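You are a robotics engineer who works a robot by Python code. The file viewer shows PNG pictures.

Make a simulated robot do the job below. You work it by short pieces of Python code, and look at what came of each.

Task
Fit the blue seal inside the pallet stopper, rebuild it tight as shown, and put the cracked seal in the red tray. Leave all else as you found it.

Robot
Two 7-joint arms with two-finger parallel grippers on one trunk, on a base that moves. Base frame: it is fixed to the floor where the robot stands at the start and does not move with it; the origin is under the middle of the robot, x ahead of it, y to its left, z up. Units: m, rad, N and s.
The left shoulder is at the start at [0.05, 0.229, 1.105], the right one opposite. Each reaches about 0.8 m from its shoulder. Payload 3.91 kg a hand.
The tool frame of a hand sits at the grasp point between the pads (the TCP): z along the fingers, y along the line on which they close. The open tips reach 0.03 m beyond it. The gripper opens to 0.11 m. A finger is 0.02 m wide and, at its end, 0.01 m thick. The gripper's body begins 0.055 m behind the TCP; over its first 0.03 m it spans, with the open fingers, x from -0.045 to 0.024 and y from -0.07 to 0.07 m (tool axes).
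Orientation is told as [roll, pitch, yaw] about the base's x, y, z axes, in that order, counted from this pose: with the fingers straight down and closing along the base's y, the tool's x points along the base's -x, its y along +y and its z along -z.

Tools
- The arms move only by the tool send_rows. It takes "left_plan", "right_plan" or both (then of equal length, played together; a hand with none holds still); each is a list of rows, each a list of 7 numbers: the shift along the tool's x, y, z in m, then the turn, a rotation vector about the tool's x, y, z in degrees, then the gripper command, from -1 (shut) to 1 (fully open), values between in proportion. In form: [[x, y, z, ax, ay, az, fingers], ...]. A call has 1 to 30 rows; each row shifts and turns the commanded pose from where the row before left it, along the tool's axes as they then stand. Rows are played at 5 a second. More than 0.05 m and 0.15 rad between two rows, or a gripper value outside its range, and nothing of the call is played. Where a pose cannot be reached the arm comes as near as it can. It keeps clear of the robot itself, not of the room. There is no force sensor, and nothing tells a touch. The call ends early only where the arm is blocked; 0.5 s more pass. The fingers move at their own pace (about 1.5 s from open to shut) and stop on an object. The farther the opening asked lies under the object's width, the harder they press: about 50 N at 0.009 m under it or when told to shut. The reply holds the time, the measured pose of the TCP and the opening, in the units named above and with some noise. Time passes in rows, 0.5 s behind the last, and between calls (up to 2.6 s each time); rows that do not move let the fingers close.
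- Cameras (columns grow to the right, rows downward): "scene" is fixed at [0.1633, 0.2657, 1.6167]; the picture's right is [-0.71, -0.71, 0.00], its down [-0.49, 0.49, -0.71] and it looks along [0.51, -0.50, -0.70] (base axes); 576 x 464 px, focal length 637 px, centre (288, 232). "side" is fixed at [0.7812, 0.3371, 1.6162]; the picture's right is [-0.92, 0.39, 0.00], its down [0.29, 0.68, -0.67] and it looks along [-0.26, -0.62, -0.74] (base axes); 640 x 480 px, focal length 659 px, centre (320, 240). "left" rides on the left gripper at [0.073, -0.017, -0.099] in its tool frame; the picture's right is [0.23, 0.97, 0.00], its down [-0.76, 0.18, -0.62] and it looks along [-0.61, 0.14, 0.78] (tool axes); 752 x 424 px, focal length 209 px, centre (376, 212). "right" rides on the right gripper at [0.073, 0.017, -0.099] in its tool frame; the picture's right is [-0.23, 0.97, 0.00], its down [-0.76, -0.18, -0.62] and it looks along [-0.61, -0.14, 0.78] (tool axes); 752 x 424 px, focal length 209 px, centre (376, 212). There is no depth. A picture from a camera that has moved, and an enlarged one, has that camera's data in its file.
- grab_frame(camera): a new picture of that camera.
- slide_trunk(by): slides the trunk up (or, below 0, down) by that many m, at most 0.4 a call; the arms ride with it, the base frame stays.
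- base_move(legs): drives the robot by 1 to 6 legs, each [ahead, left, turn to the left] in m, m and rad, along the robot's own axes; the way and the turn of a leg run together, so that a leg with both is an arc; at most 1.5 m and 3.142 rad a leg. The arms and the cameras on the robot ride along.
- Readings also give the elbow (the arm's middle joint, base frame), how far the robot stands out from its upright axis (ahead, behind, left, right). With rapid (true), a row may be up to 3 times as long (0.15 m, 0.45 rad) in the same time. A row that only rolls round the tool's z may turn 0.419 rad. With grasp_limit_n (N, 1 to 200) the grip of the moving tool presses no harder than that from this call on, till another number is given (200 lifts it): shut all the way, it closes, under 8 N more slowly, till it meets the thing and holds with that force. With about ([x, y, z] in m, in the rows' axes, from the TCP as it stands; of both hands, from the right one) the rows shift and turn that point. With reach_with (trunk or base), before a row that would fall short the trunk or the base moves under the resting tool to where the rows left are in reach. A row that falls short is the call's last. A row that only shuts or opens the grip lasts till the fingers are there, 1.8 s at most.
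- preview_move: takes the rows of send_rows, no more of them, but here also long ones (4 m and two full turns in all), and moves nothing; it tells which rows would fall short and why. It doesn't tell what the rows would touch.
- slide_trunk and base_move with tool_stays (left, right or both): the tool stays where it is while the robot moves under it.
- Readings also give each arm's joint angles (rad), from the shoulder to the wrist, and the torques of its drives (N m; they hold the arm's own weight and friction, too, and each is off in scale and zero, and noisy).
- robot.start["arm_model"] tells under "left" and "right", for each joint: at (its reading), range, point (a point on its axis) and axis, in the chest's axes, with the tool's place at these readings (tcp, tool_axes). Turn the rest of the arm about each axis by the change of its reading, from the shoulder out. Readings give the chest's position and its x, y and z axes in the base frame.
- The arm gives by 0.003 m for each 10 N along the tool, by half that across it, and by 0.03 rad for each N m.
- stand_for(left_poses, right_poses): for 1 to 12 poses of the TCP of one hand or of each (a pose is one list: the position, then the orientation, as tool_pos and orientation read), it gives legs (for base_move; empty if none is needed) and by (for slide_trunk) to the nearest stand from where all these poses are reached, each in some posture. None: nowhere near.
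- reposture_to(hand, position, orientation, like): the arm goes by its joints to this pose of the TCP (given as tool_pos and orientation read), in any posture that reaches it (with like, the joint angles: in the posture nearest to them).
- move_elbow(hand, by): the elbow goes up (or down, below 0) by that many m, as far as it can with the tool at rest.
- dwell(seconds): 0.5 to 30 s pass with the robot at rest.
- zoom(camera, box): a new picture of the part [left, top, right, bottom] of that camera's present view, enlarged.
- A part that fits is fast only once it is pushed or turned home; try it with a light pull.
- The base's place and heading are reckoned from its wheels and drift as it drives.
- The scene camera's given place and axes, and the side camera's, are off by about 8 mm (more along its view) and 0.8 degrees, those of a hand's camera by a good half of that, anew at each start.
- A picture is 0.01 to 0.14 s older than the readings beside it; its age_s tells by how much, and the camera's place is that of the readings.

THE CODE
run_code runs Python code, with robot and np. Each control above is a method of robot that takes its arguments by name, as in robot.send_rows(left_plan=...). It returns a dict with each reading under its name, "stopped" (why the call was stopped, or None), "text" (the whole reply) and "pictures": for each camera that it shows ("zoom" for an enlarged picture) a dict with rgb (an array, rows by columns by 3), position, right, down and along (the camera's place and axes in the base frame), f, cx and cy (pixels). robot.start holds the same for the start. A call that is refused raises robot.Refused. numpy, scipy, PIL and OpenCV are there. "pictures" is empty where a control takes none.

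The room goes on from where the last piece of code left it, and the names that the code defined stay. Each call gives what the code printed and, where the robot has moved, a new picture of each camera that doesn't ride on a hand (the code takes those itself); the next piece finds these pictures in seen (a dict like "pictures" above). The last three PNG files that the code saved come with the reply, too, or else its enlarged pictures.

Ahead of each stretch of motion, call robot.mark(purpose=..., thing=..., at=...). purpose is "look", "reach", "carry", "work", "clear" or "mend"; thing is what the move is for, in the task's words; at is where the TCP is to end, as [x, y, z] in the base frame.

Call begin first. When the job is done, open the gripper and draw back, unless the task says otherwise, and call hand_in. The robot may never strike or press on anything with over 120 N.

Request:
begin()

```text
The code runs in /workdir/runs/start0.
time_s: 0.0
left_tool_pos: [0.4812, 0.1371, 1.1201]
left_orientation: [0.0, -0.002, 0.0]
left_opening: 0.1102
left_joint angles: [1.901, 0.506, -1.398, 1.438, -1.314, 1.929, -2.138]
left_joint torques: [10.18, -1.57, 3.82, -3.49, 0.05, 0.46, -0.14]
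left_elbow: [0.3158, 0.3617, 1.1962]
right_tool_pos: [0.3155, -0.1583, 1.0747]
right_orientation: [0.0, -0.001, 0.001]
right_opening: 0.11
right_joint angles: [1.63, 0.742, -1.028, 2.183, -1.171, 2.011, -1.599]
right_joint torques: [9.52, -0.41, 4.54, -1.31, -0.06, -0.05, 0.04]
right_elbow: [0.2901, -0.4292, 1.1308]
trunk travel left (down, up): [-0.325, 0.178]
robot x, y, heading: [0.0036, 0.0025, 0.004]
stands out: [0.528, 0.295, 0.43, 0.496]
chest position: [0.0007, -0.0009, 1.1054]
chest axes: [[1.0, 0.0, 0.0], [0.0, 1.0, 0.0], [0.0, 0.0, 1.0]]
at 0 s; pictures: scene, side
```

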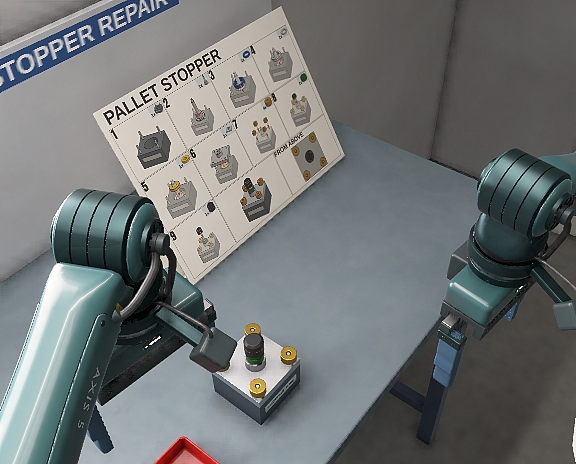

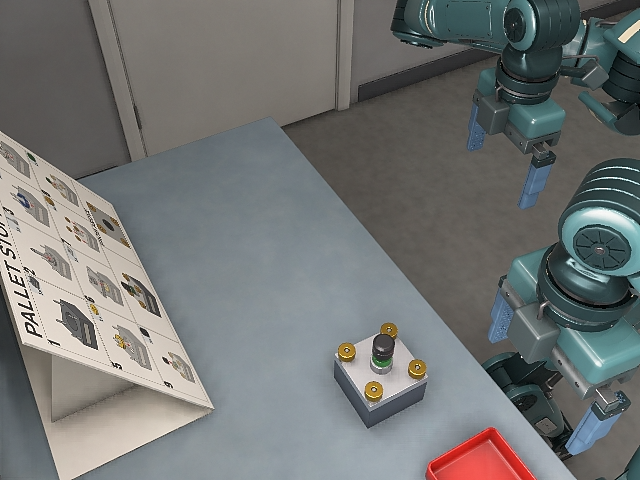

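```python
from PIL import Image
import json
print(robot.start.keys())
print(json.dumps(robot.start["arm_model"], default=lambda o: np.asarray(o).tolist()))
def save(p,name,scale=1):
    im=Image.fromarray(p['rgb'])
    if scale!=1: im=im.resize((int(im.width*scale),int(im.height*scale)),Image.LANCZOS)
    im.save(name)
z=robot.zoom(camera='scene',box=[90,0,350,290]); p=z['pictures']['zoom']; print(p['rgb'].shape); save(p,'board.png')
z=robot.zoom(camera='scene',box=[200,310,320,430]); p=z['pictures']['zoom']; save(p,'stopper_sc.png')
z=robot.zoom(camera='side',box=[320,310,440,430]); p=z['pictures']['zoom']; save(p,'stopper_side.png')
print(z['text'])
```

```text
dict_keys(['stopped', 'text', 'time_s', 'left_tool_pos', 'left_orientation', 'left_opening', 'left_joint angles', 'left_joint torques', 'left_elbow', 'right_tool_pos', 'right_orientation', 'right_opening', 'right_joint angles', 'right_joint torques', 'right_elbow', 'trunk travel left (down, up)', 'robot x, y, heading', 'stands out', 'chest position', 'chest axes', 'pictures', 'arm_model'])
{"left": {"at": [1.90066, 0.50684, -1.39871, 1.43867, -1.31476, 1.92929, -2.13785], "range": [[-1.15192, 2.96706], [-0.40143, 2.56563], [-2.56563, 2.56563], [0.03491, 2.51327], [-2.86234, 2.86234], [-2.00713, 2.00713], [-3.00197, 3.00197]], "point": [[0.05, 0.1646, 0.0], [0.05, 0.229, 0.0], [0.1269, 0.2741, 0.0263], [0.3143, 0.3623, 0.0942], [0.3779, 0.2983, 0.1327], [0.4804, 0.1372, 0.2044], [0.4805, 0.1372, 0.1494]], "axis": [[0.0, -1.0, 0.0], [-0.324, 0.0, 0.9461], [-0.8271, -0.4855, -0.2833], [0.3979, -0.1498, -0.9051], [-0.5024, 0.7899, -0.3516], [0.8434, 0.5373, 0.002], [-0.0021, -0.0004, 1.0]], "slides": [false, false, false, false, false, false, false], "tcp": [0.4808, 0.1373, 0.0144], "tool_axes": [[-1.0, -0.0003, -0.0021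], [-0.0003, 1.0, 0.0004], [0.0021, 0.0004, -1.0]]}, "right": {"at": [1.63049, 0.74264, -1.02782, 2.18288, -1.17129, 2.00992, -1.59872], "range": [[-1.15192, 2.96706], [-0.40143, 2.56563], [-2.56563, 2.56563], [0.03491, 2.51327], [-2.86234, 2.86234], [-2.00713, 2.00713], [-3.00197, 3.00197]], "point": [[0.05, -0.1646, 0.0], [0.05, -0.229, 0.0], [0.1184, -0.2919, 0.0041], [0.2889, -0.426, 0.0246], [0.3097, -0.343, 0.0725], [0.3148, -0.1584, 0.1592], [0.3148, -0.1584, 0.1042]], "axis": [[0.0, -1.0, 0.0], [0.0597, 0.0, -0.9982], [0.7354, -0.6762, 0.044], [-0.3999, -0.3806, 0.8338], [0.0253, 0.9048, 0.4251], [-0.9996, 0.028, -0.0001], [0.0001, 0.0, -1.0]], "slides": [false, false, false, false, false, false, false], "tcp": [0.3148, -0.1584, -0.0308], "tool_axes": [[-1.0, 0.0, -0.0001], [0.0, 1.0, 0.0], [0.0001, 0.0, -1.0]]}}
(464, 576, 3)
4.00 times; it has an f, cx and cy of its own
at 0 s; pictures: board.png, stopper_sc.png, stopper_side.png
```

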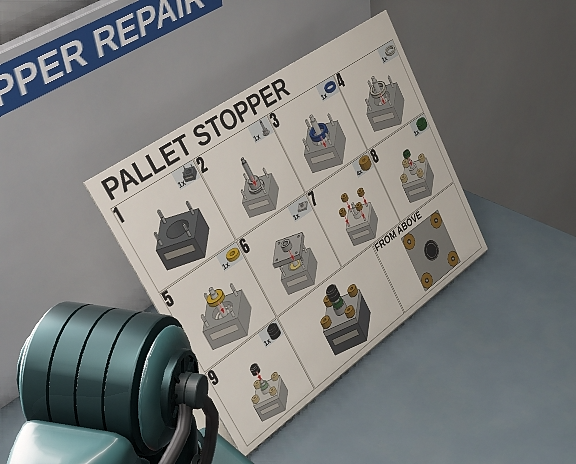

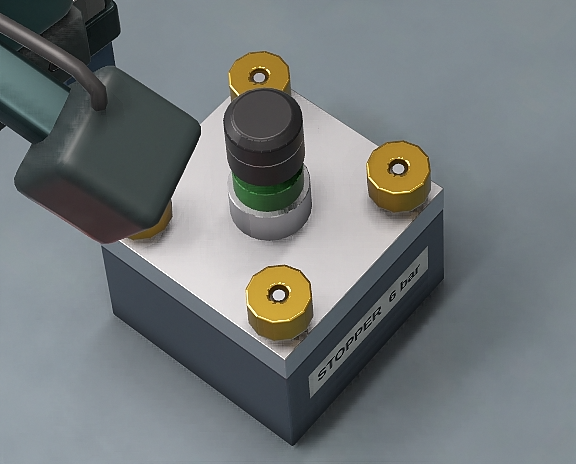

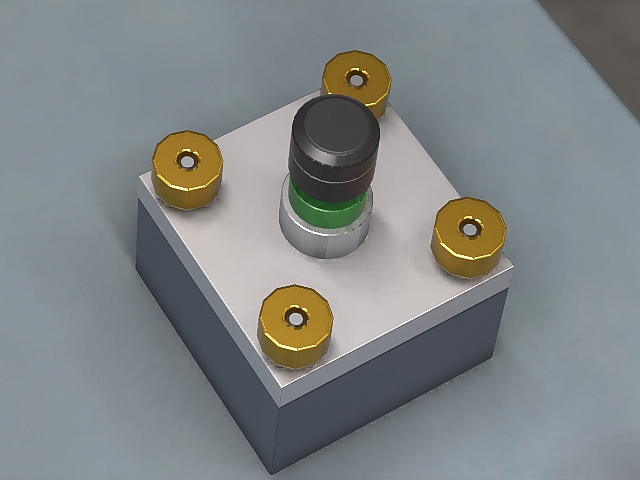

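```python
def zs(cam,box,name=None):
    z=robot.zoom(camera=cam,box=box); p=z['pictures']['zoom']
    if name: save(p,name)
    return p
ims=[]
for i,(cx,cy) in enumerate([(153,140),(203,112),(243,85),(280,58),(180,192),(225,158),(263,130),(301,103),(207,238),(255,195),(308,155)]):
    p=zs('scene',[cx-45,cy-36,cx+45,cy+36]); ims.append(p['rgb'])
Image.fromarray(np.vstack([np.hstack(ims[0:2]),np.hstack(ims[2:4])])).save('b1.png')
Image.fromarray(np.vstack([np.hstack(ims[4:6]),np.hstack(ims[6:8])])).save('b2.png')
Image.fromarray(np.vstack([np.hstack(ims[8:10]),np.hstack([ims[10],ims[10]])])).save('b3.png')
```

```text
at 0 s; pictures: b1.png, b2.png, b3.png
```

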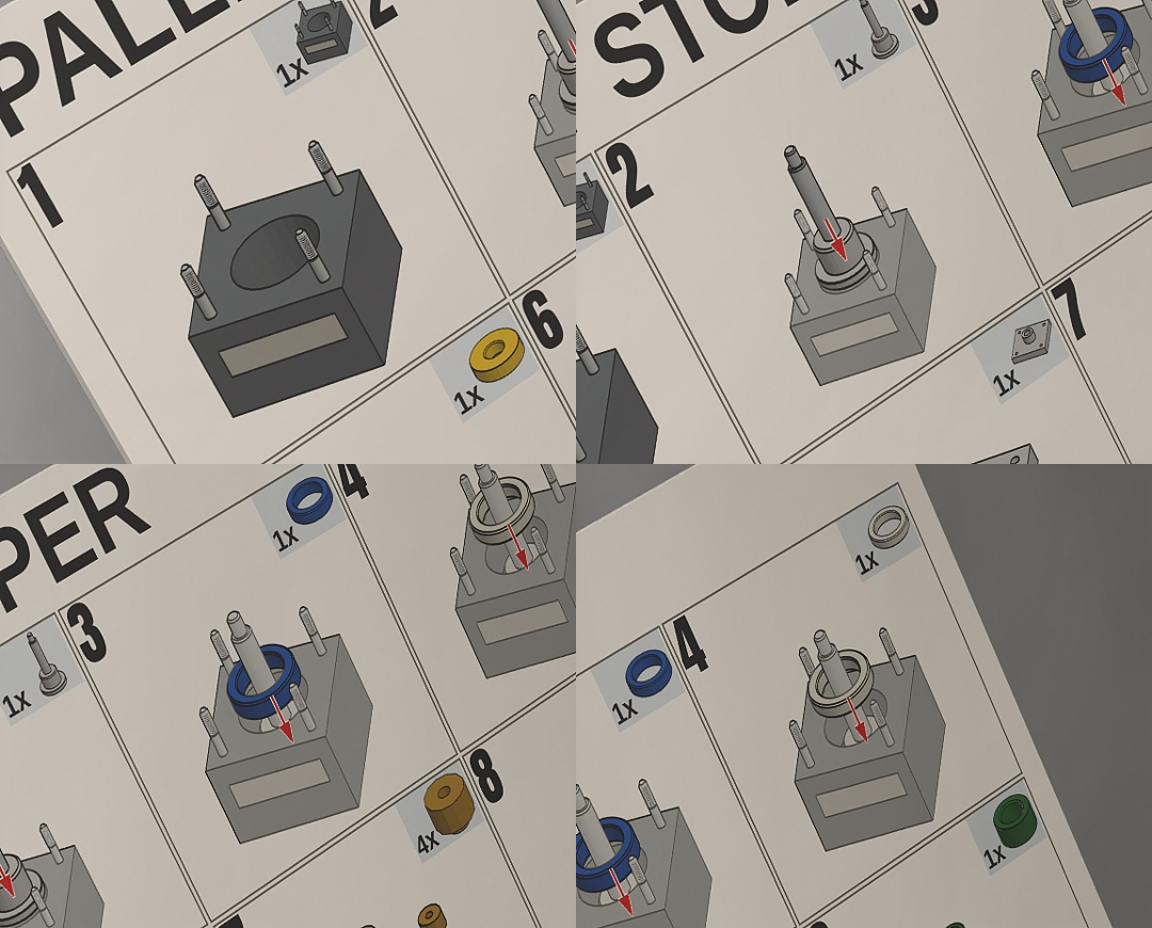

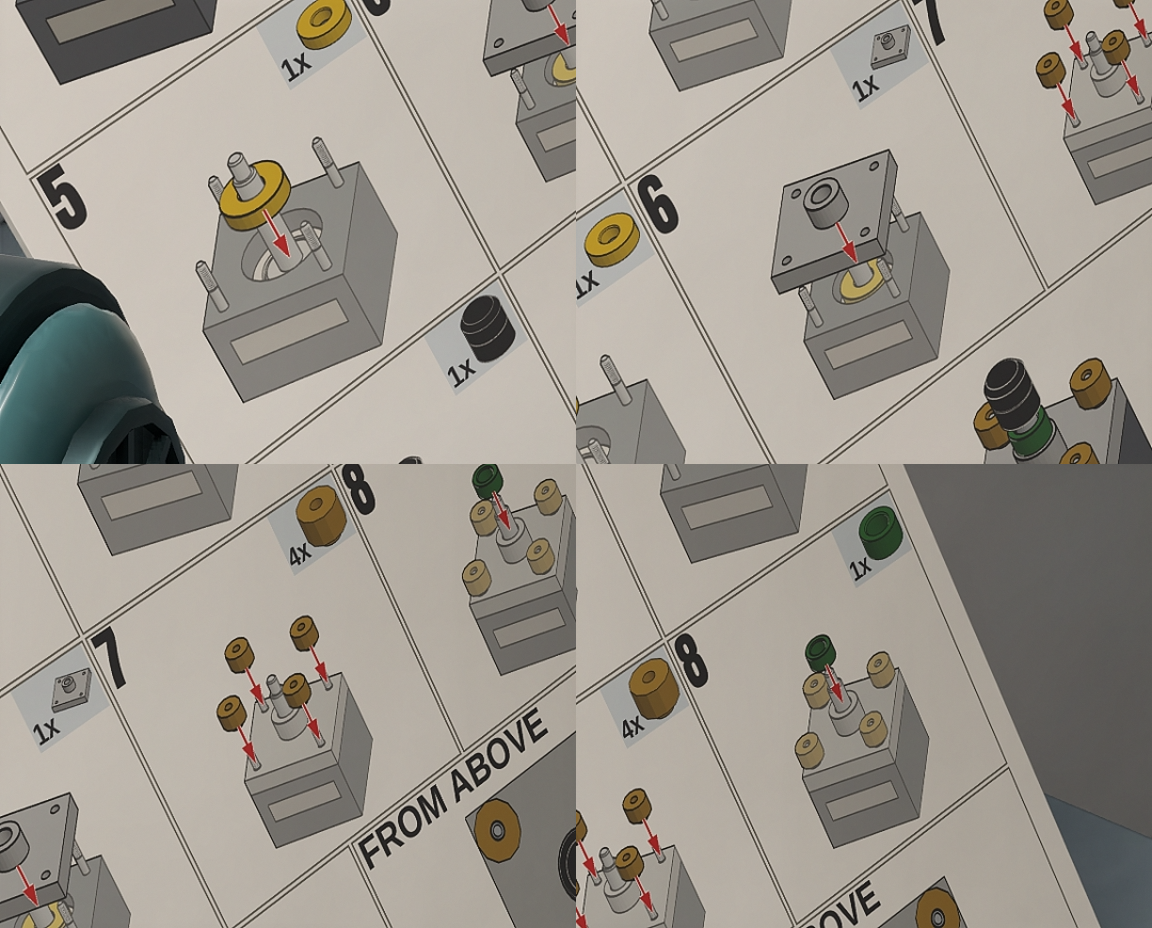

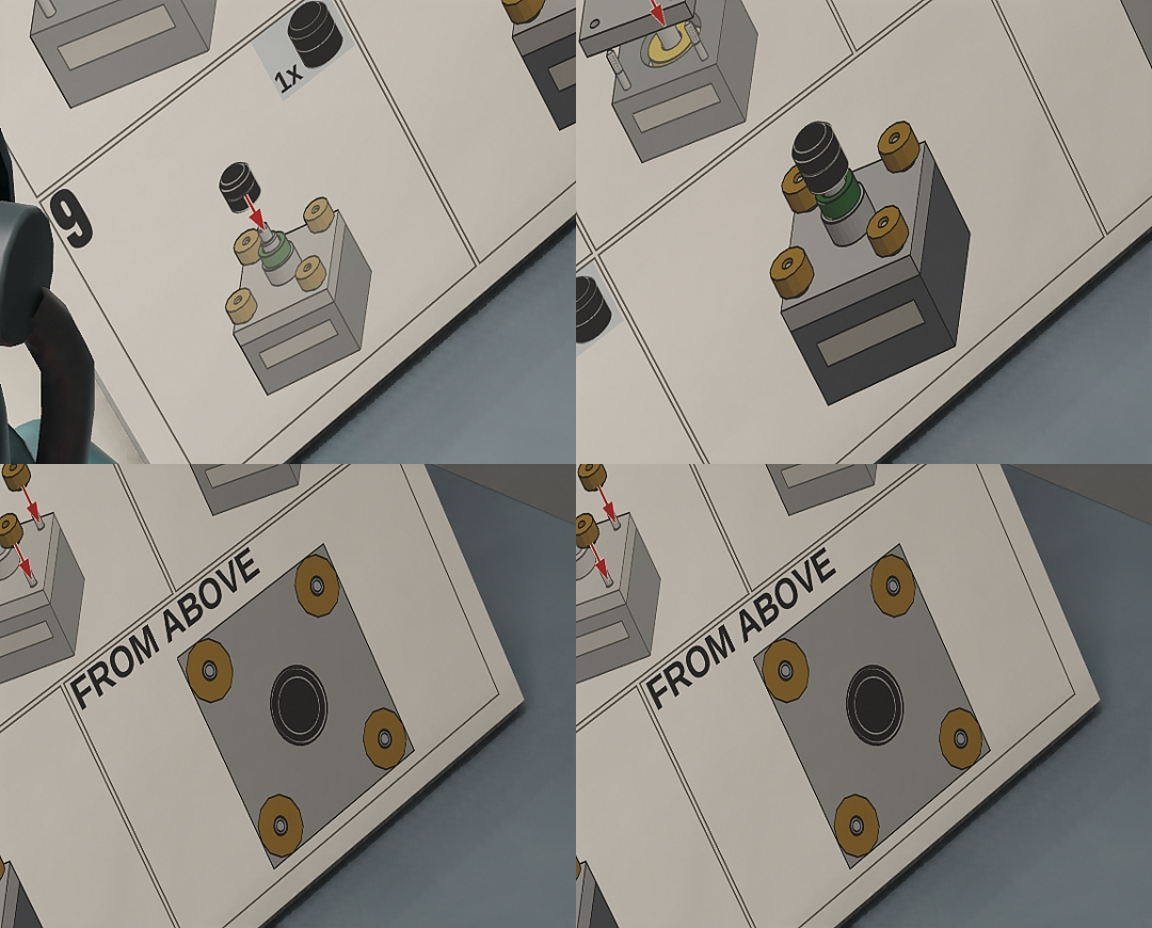

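```python
def gf(cam,name=None,scale=1):
    r=robot.grab_frame(camera=cam); p=r['pictures'][cam]
    if name: save(p,name,scale)
    return p
pl=gf('left','l.png',2); pr=gf('right','r.png',2)
for k in ['position','right','down','along','f','cx','cy']:
    print(k,pl[k],robot.start['pictures']['scene'][k],robot.start['pictures']['side'][k])
print(pl.keys())
```

```text
position [0.4068 0.1203 1.2177] [0.1633 0.2657 1.6167] [0.7812 0.3371 1.6162]
right [-0.2289  0.9735  0.001 ] [-0.7064 -0.7078  0.    ] [-0.9204  0.391   0.    ]
down [0.7597 0.1779 0.6254] [-0.495   0.4941 -0.7147] [ 0.2903  0.6835 -0.6698]
along [ 0.6086  0.1439 -0.7803] [ 0.5059 -0.5049 -0.6994] [-0.2619 -0.6164 -0.7426]
f 208.8 637.4 659.4
cx 376.0 288.0 320.0
cy 212.0 232.0 240.0
dict_keys(['position', 'right', 'down', 'along', 'f', 'cx', 'cy', 'age_s', 'rgb'])
at 0 s; pictures: l.png, r.png
```

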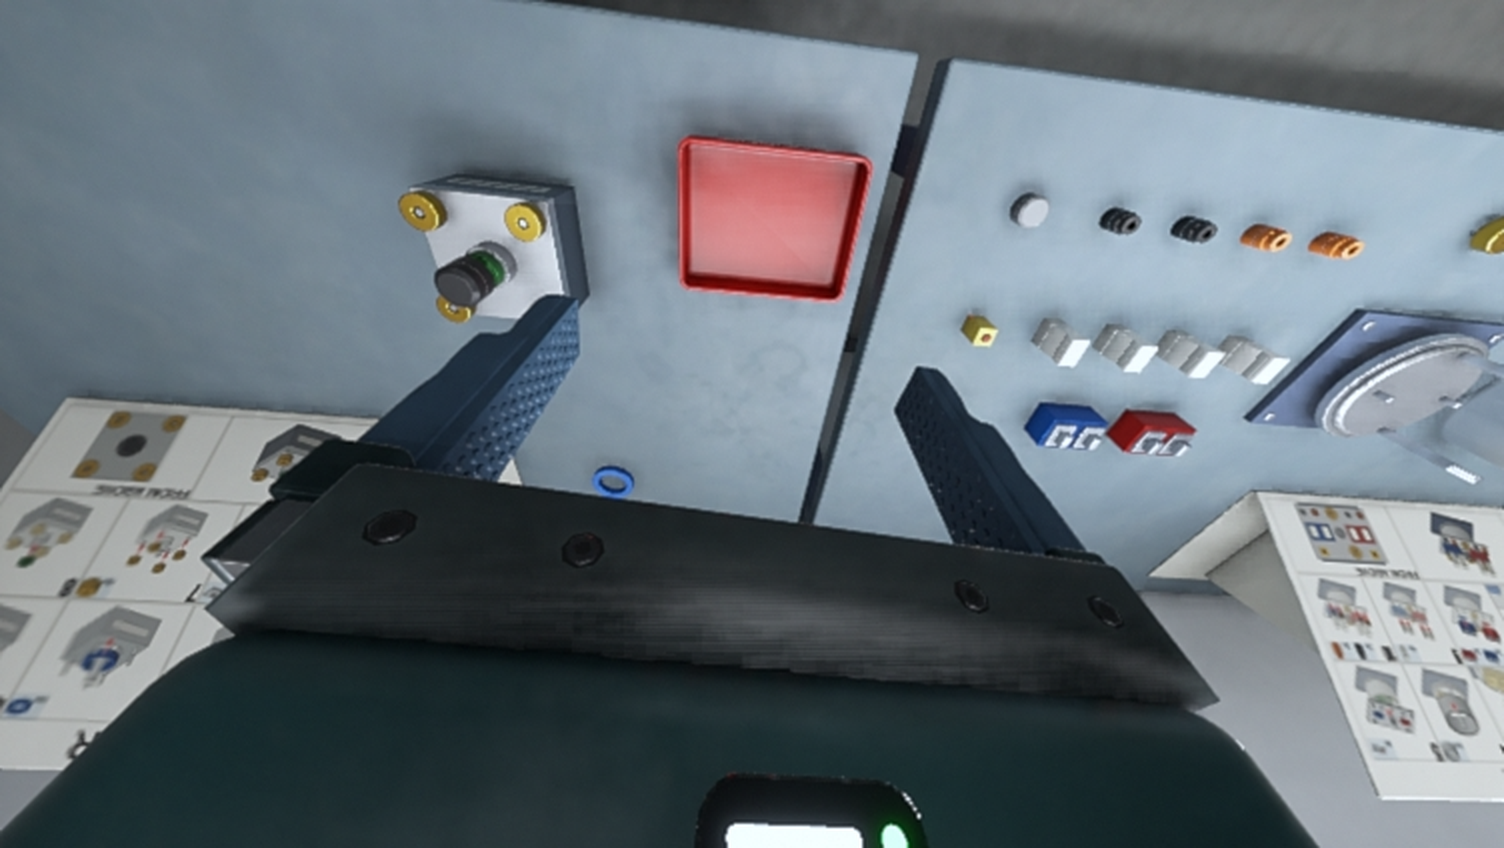

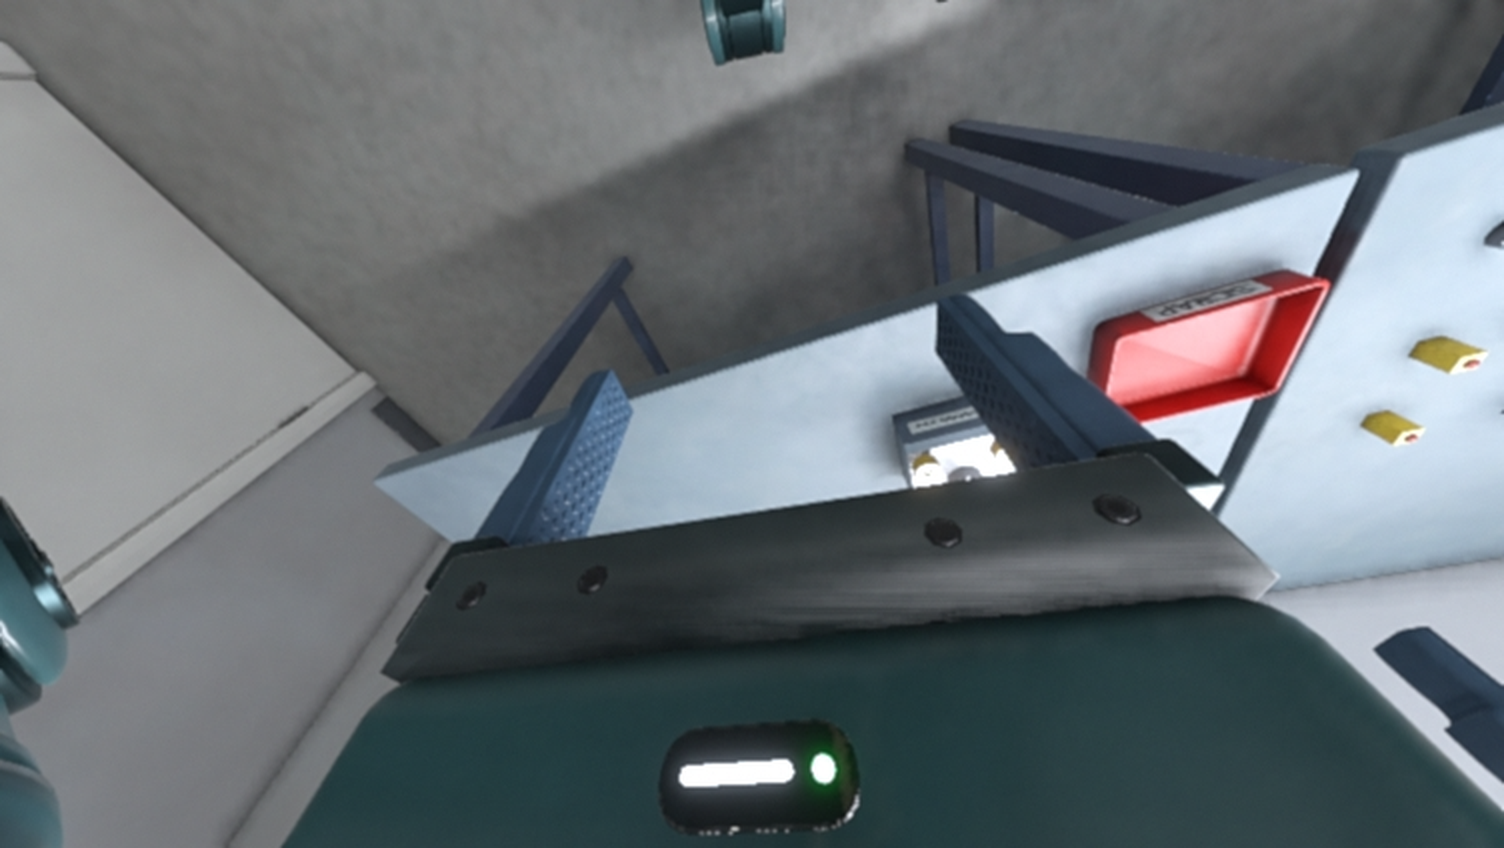

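```python
from PIL import ImageDraw
def ray(p,u,v):
    d=np.array(p['along'])+np.array(p['right'])*(u-p['cx'])/p['f']+np.array(p['down'])*(v-p['cy'])/p['f']
    return np.array(p['position'],float),d/np.linalg.norm(d)
def proj(p,X):
    d=np.asarray(X,float)-np.array(p['position'])
    z=d@np.array(p['along'])
    return np.stack([p['cx']+p['f']*(d@np.array(p['right']))/z,p['cy']+p['f']*(d@np.array(p['down']))/z],-1)
def onz(p,u,v,z):
    o,d=ray(p,u,v); return o+d*(z-o[2])/d[2]
def tri(obs):
    A=np.zeros((3,3));b=np.zeros(3)
    for p,u,v in obs:
        o,d=ray(p,u,v);M=np.eye(3)-np.outer(d,d);A+=M;b+=M@o
    X=np.linalg.solve(A,b)
    res=[np.linalg.norm(np.cross(X-ray(p,u,v)[0],ray(p,u,v)[1])) for p,u,v in obs]
    return X,np.round(res,4)
np.set_printoptions(precision=4,suppress=True,linewidth=150)
Z0sc=zs('scene',[200,315,320,430]); Z0sd=zs('side',[320,315,440,430]); Z0l=zs('left',[185,75,310,170])
save(Z0sc,'a.png',2);save(Z0sd,'b.png',2);save(Z0l,'c.png',2)
for p in (Z0sc,Z0sd,Z0l): print(p['rgb'].shape,p['f'],p['cx'],p['cy'])
```

```text
(464, 576, 3) 2571.8 401.0 -334.9
(480, 640, 3) 2752.3 69.6 -313.0
(424, 752, 3) 931.7 949.5 611.5
at 0 s; pictures: a.png, b.png, c.png
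```

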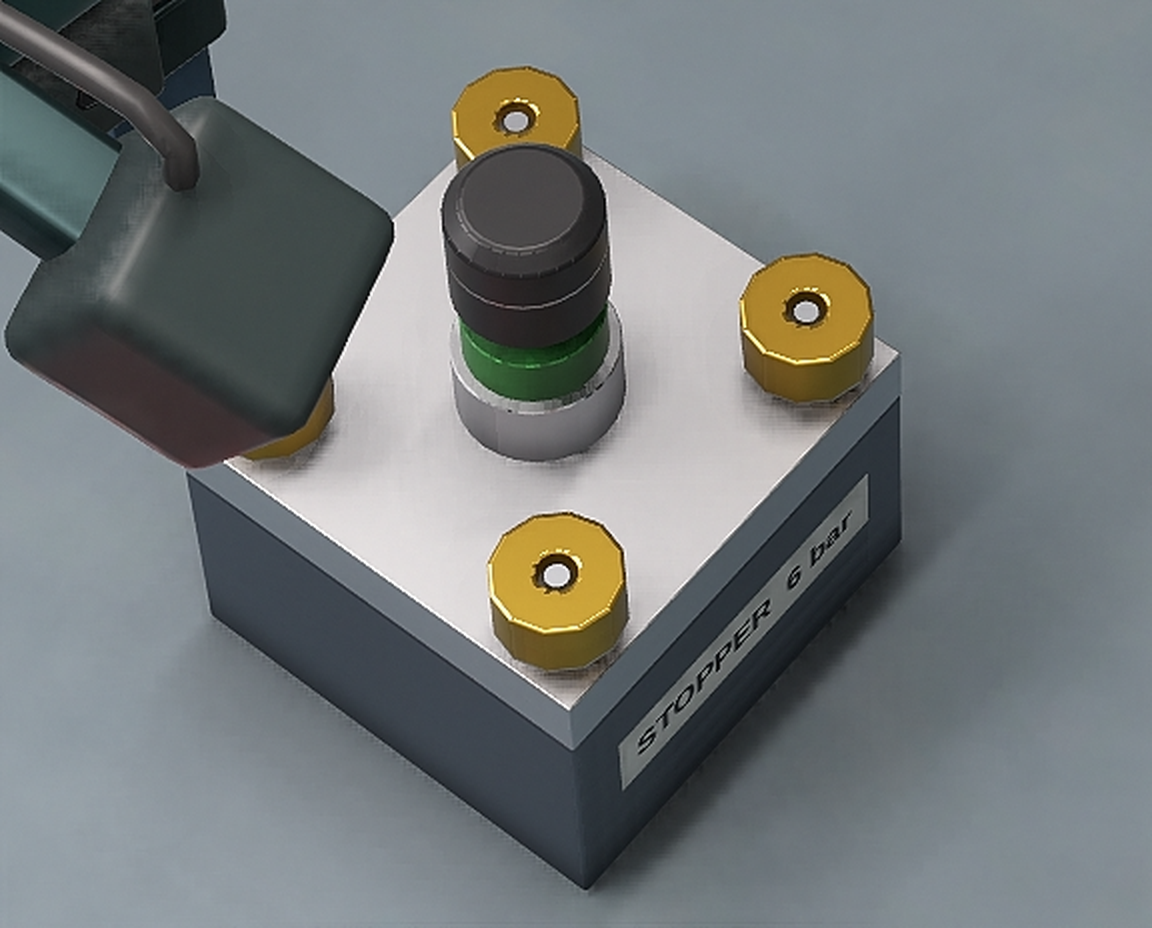

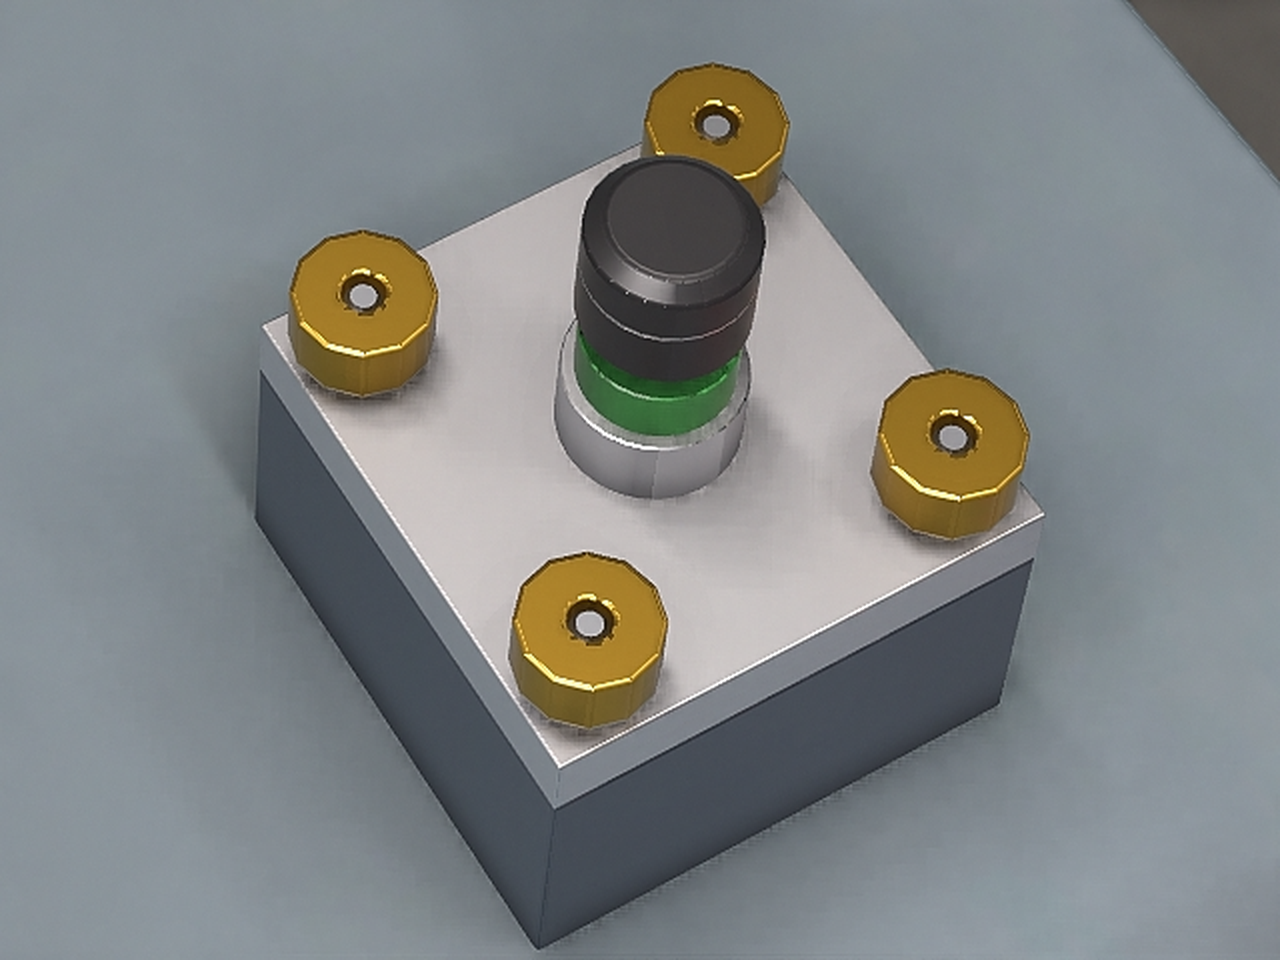

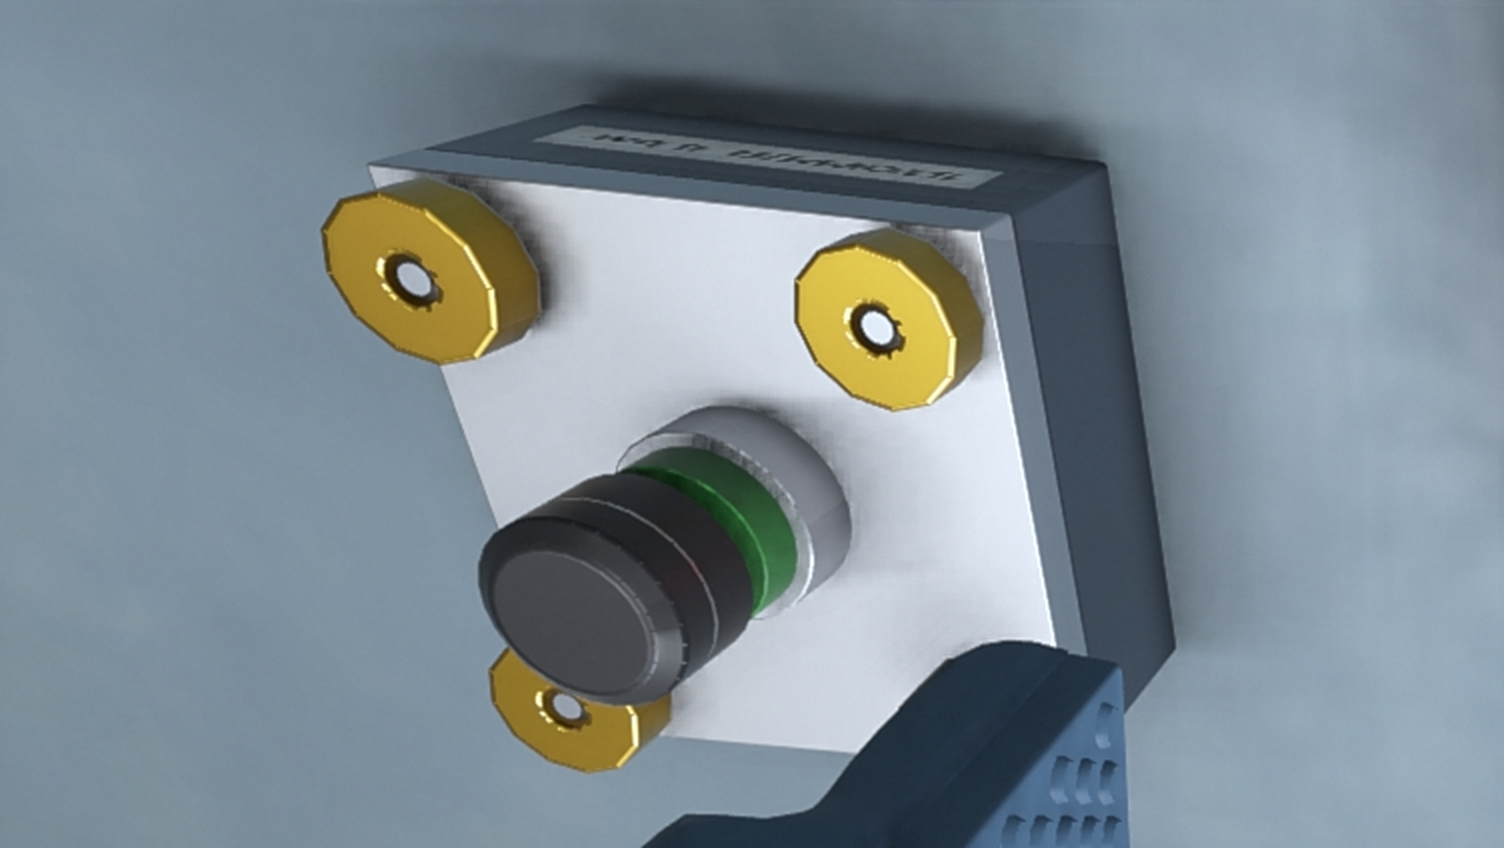

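```python
from scipy.optimize import least_squares
from scipy.spatial.transform import Rotation as Rot
F={'sc':{'sNL':(557,575),'sNR':(805,311),'sFR':(515,121),'cNL':(570,709),'cNR':(900,353),'bNL':(587,889),'bNR':(901,543),'bFL':(212,613),'hNL':(574,751),'hNR':(899,397),'hFL':(188,473),'cap':(522,199)},
'sd':{'sFL':(590,624),'sNL':(953,438),'sNR':(716,126),'sFR':(363,296),'cFL':(560,767),'cNL':(1044,514),'cFR':(262,326),'hFL':(555,809),'hNL':(1033,557),'hFR':(261,371),'bFL':(539,949),'bNL':(999,703),'bFR':(256,521),'cap':(675,217)},
'l':{'sNL':(877,327),'sNR':(414,279),'sFR':(567,707),'cNL':(979,231),'cNR':(369,165),'hNL':(1011,213),'hNR':(427,149),'bNL':(1105,163),'bNR':(585,103),'bFL':(1176,648),'cap':(574,622)}}
P0={'sc':Z0sc,'sd':Z0sd,'l':Z0l}
names=sorted(set(k for c in F for k in F[c]))
for n in names:
    obs=[(P0[c],F[c][n][0]/2,F[c][n][1]/2) for c in F if n in F[c]]
    if len(obs)>1: print(n,*tri(obs))
def adj(p,e):
    q=dict(p); R=Rot.from_rotvec(e[3:6]).as_matrix()
    q['position']=np.array(p['position'])+e[:3]
    for k in ('right','down','along'): q[k]=R@np.array(p[k])
    return q
def model(m,n):
    x,y,yaw,zb,hh,hc,hs,hcap,a,s=m
    if n=='cap': return np.array([x,y,zb+hcap])
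    sx=-1 if n[1]=='N' else 1; sy=1 if n[2]=='L' else -1
    r=s if n[0]=='s' else a
    z={'s':hs,'c':hc,'h':hh,'b':0}[n[0]]
    c_,s_=np.cos(yaw),np.sin(yaw)
    return np.array([x+c_*sx*r-s_*sy*r,y+s_*sx*r+c_*sy*r,zb+z])
def res(v):
    m=v[:10]; out=[]
    for i,c in enumerate(F):
        e=v[10+6*i:16+6*i]; q=adj(P0[c],e)
        for n,uv in F[c].items(): out+=list((proj(q,model(m,n))-np.array(uv)/2)/0.7)
        k=0.55 if c=='l' else 1
        out+=list(e[:3]/(0.005*k))+list(e[3:]/(0.008*k))
    return np.array(out)
s=least_squares(res,np.r_[0.52,0,0,0.85,0.05,0.06,0.08,0.11,0.045,0.035,np.zeros(18)],x_scale=0.01)
print(s.x[:10],s.x[10:].reshape(3,6),s.cost); print(np.sqrt(np.diag(np.linalg.inv(s.jac.T@s.jac)))[:10])
M0=s.x[:10]; E0=s.x[10:].reshape(3,6)
```

```text
bFL [0.578  0.0072 0.8425] [0.0087 0.0046 0.007 ]
bNL [ 0.4935 -0.0045  0.8384] [0.0069 0.0057 0.0047]
bNR [ 0.5219 -0.1184  0.7901] [0.0013 0.0013]
cNL [ 0.4935 -0.004   0.8965] [0.0062 0.0055 0.0046]
cNR [ 0.5181 -0.1122  0.8644] [0.0029 0.0029]
cap [ 0.5406 -0.0396  0.9546] [0.0065 0.0052 0.0063]
hFL [0.5753 0.0032 0.878 ] [0.0046 0.0046]
hNL [ 0.4935 -0.0042  0.8834] [0.0063 0.0054 0.0045]
hNR [ 0.5193 -0.1138  0.847 ] [0.0023 0.0023]
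sFR [ 0.5757 -0.067   0.9166] [0.0076 0.0055 0.0073]
sNL [ 0.5057 -0.0132  0.9121] [0.0061 0.0056 0.005 ]
sNR [ 0.5129 -0.0758  0.9143] [0.0058 0.0064 0.006 ]
[ 0.5379 -0.0301  0.1212  0.8683  0.0421  0.0545  0.0687  0.1061  0.0411  0.0307] [[-0.003  -0.0005  0.004   0.0085 -0.0161  0.0071]
 [-0.0074  0.0026 -0.0004 -0.0083  0.0078  0.0102]
 [ 0.0031 -0.0006 -0.0011  0.0013  0.0021 -0.0077]] 22.231567752206047
[0.0025 0.0028 0.0034 0.0046 0.0004 0.0005 0.0006 0.0009 0.0003 0.0002]
at 0 s; pictures: none, as the robot has not moved
```

```python
zt=M0[3]
ql=adj(pl,E0[2]); qsc=adj(robot.start['pictures']['scene'],E0[0]); qsd=adj(robot.start['pictures']['side'],E0[1])
for n,(u,v,z) in {'seal':(613,481,zt+0.008),'edge1':(540,0,zt),'edge2':(917,53,zt),'leftedge':(800,520,zt),'tray1':(682,138,zt+.025),'tray2':(872,157,zt+.025),'tray3':(842,300,zt+.025),'tray4':(683,290,zt+.025),'board':(66,399,zt)}.items():
    print(n,onz(ql,u/2,v/2,z))
for n,(u,v) in {'corner':(272,117),'edge':(575,479),'boardL':(213,409),'boardLb':(60,479)}.items(): print(n,onz(qsd,u,v,zt))
for n,(u,v) in {'boardR':(344,156),'edge':(327,463),'edge2':(440,320)}.items(): print(n,onz(qsc,u,v,zt))
Zseal=zs('left',[280,220,335,260],'a.png')
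p=zs('scene',[180,85,225,135]);save(p,'b.png',2)
p=zs('scene',[155,170,205,220]);save(p,'c.png',2)
```

```text
seal [0.7936 0.0411 0.8763]
edge1 [ 0.3968 -0.0104  0.8683]
edge2 [0.369  0.2171 0.8683]
leftedge [0.824  0.279  0.8683]
tray1 [0.4429 0.0821 0.8933]
tray2 [0.4256 0.2049 0.8933]
tray3 [0.5217 0.2199 0.8933]
tray4 [0.5417 0.0947 0.8933]
board [ 0.8019 -0.5033  0.8683]
corner [ 0.4721 -0.6174  0.8683]
edge [0.3785 0.1634 0.8683]
boardL [ 0.7409 -0.0816  0.8683]
boardLb [ 0.9289 -0.0627  0.8683]
boardR [ 0.7969 -0.4945  0.8683]
edge [ 0.3973 -0.017   0.8683]
edge2 [ 0.43   -0.2969  0.8683]
at 0 s; pictures: a.png, b.png, c.png
```

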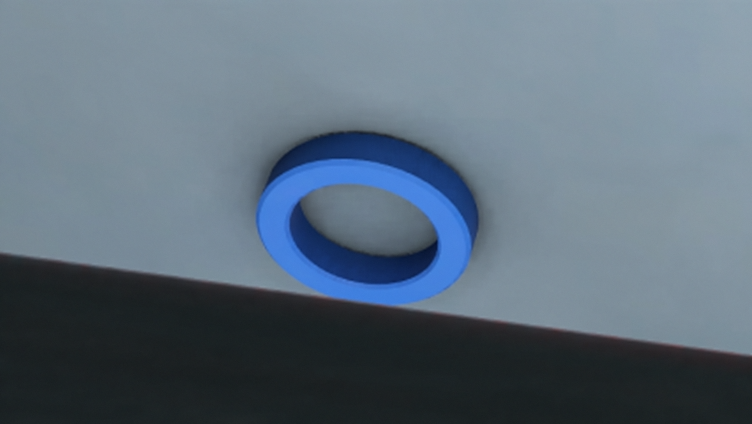

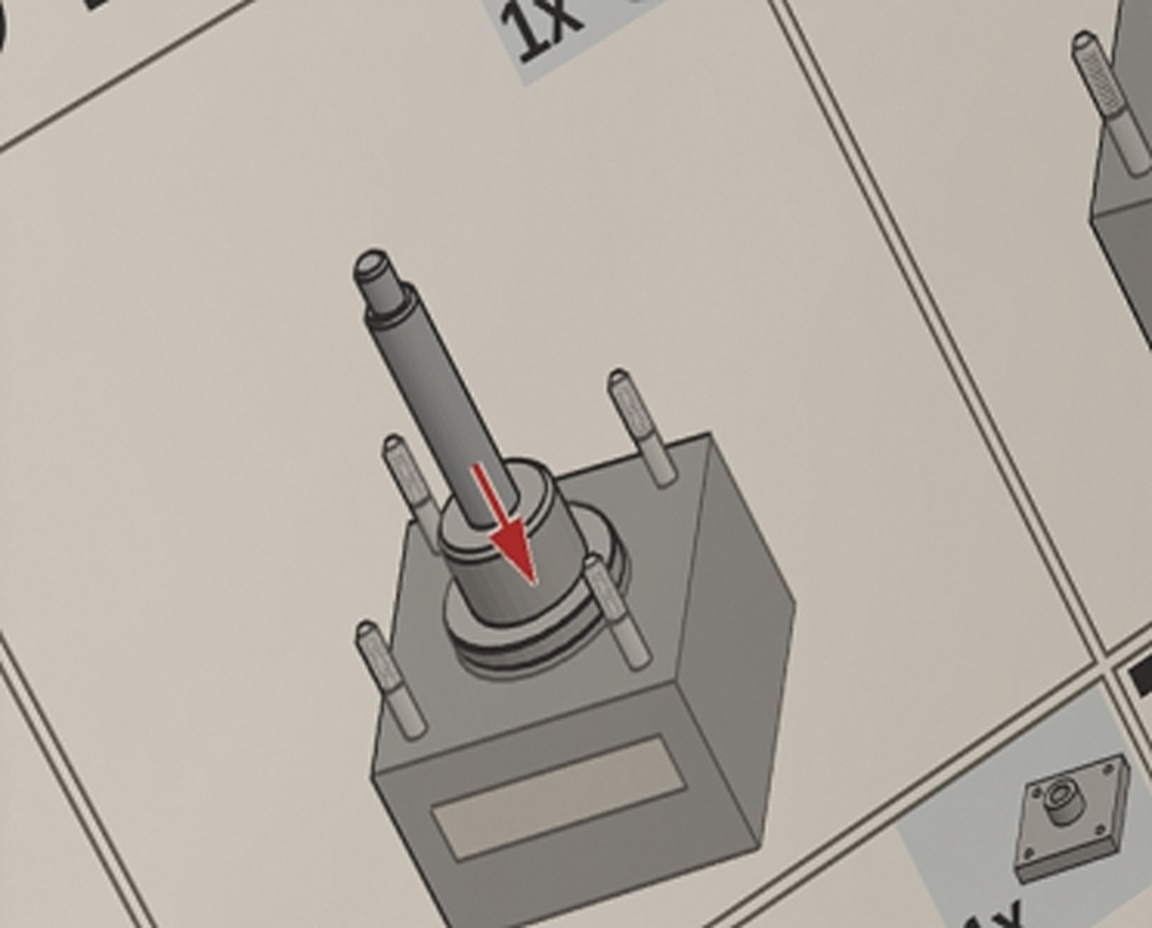

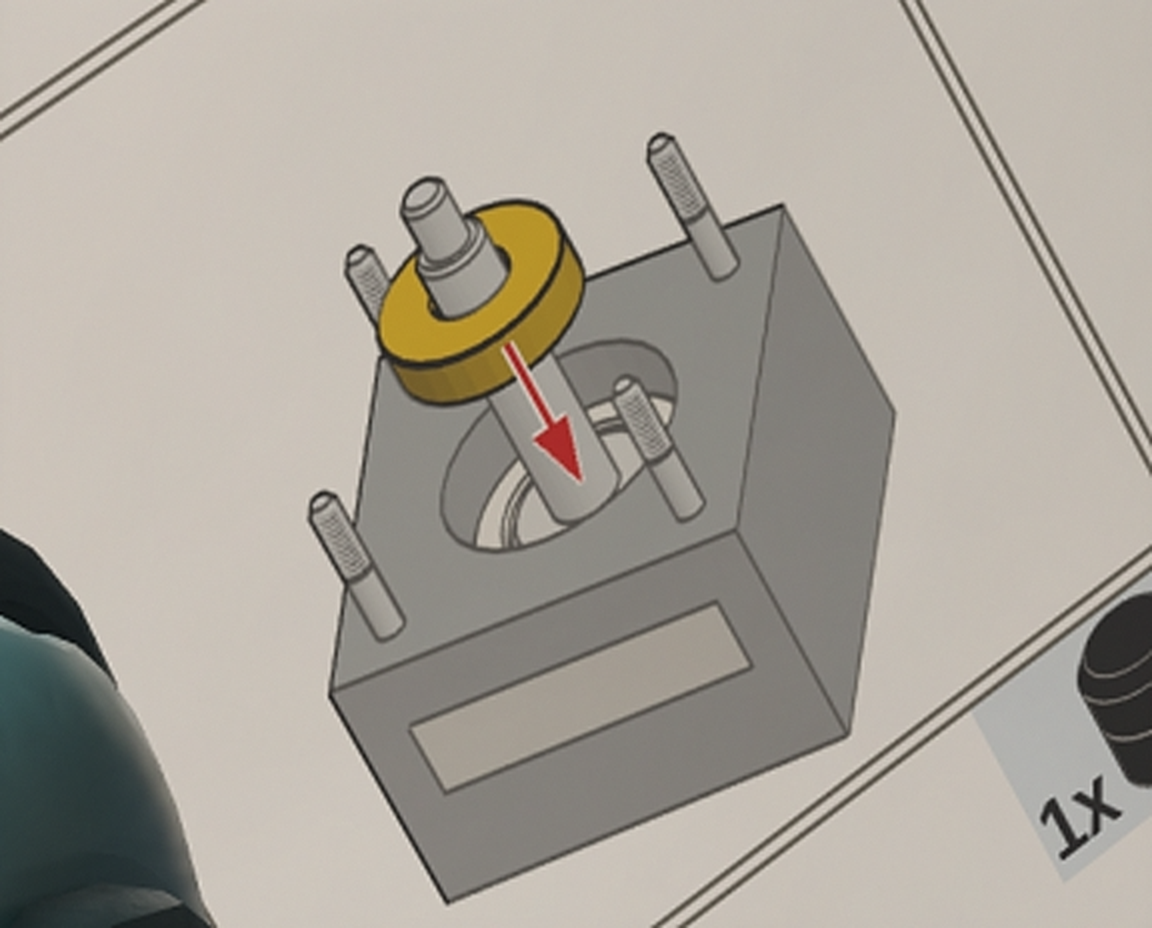

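```python
for n,(u,v) in {'legR':(626,262),'legL':(912,145),'leg2':(955,125),'legRback':(668,372),'wheel':(745,62)}.items(): print(n,onz(pr,u/2,v/2,0.03))
print('wheel side',onz(qsd,490,365,0.1),onz(qsd,555,440,0.1))
print('leg scene',onz(qsc,425,443,0.0),onz(qsc,395,385,0.0))
Zr1=zs('side',[450,40,640,220]);save(Zr1,'a.png',2)
Zr2=zs('scene',[400,260,576,410]);save(Zr2,'b.png',2)
Zr3=zs('side',[460,240,640,470]);save(Zr3,'c.png',2)
```

```text
legR [ 0.5137 -0.5488  0.03  ]
legL [0.4187 0.1936 0.03  ]
leg2 [0.4022 0.2867 0.03  ]
legRback [ 0.8623 -0.5587  0.03  ]
wheel [ 0.1932 -0.1439  0.03  ]
wheel side [-0.0113 -0.3592  0.1   ] [-0.0432 -0.1165  0.1   ]
leg scene [ 0.5214 -0.5721  0.    ] [ 0.6928 -0.6575  0.    ]
at 0 s; pictures: a.png, b.png, c.png
```

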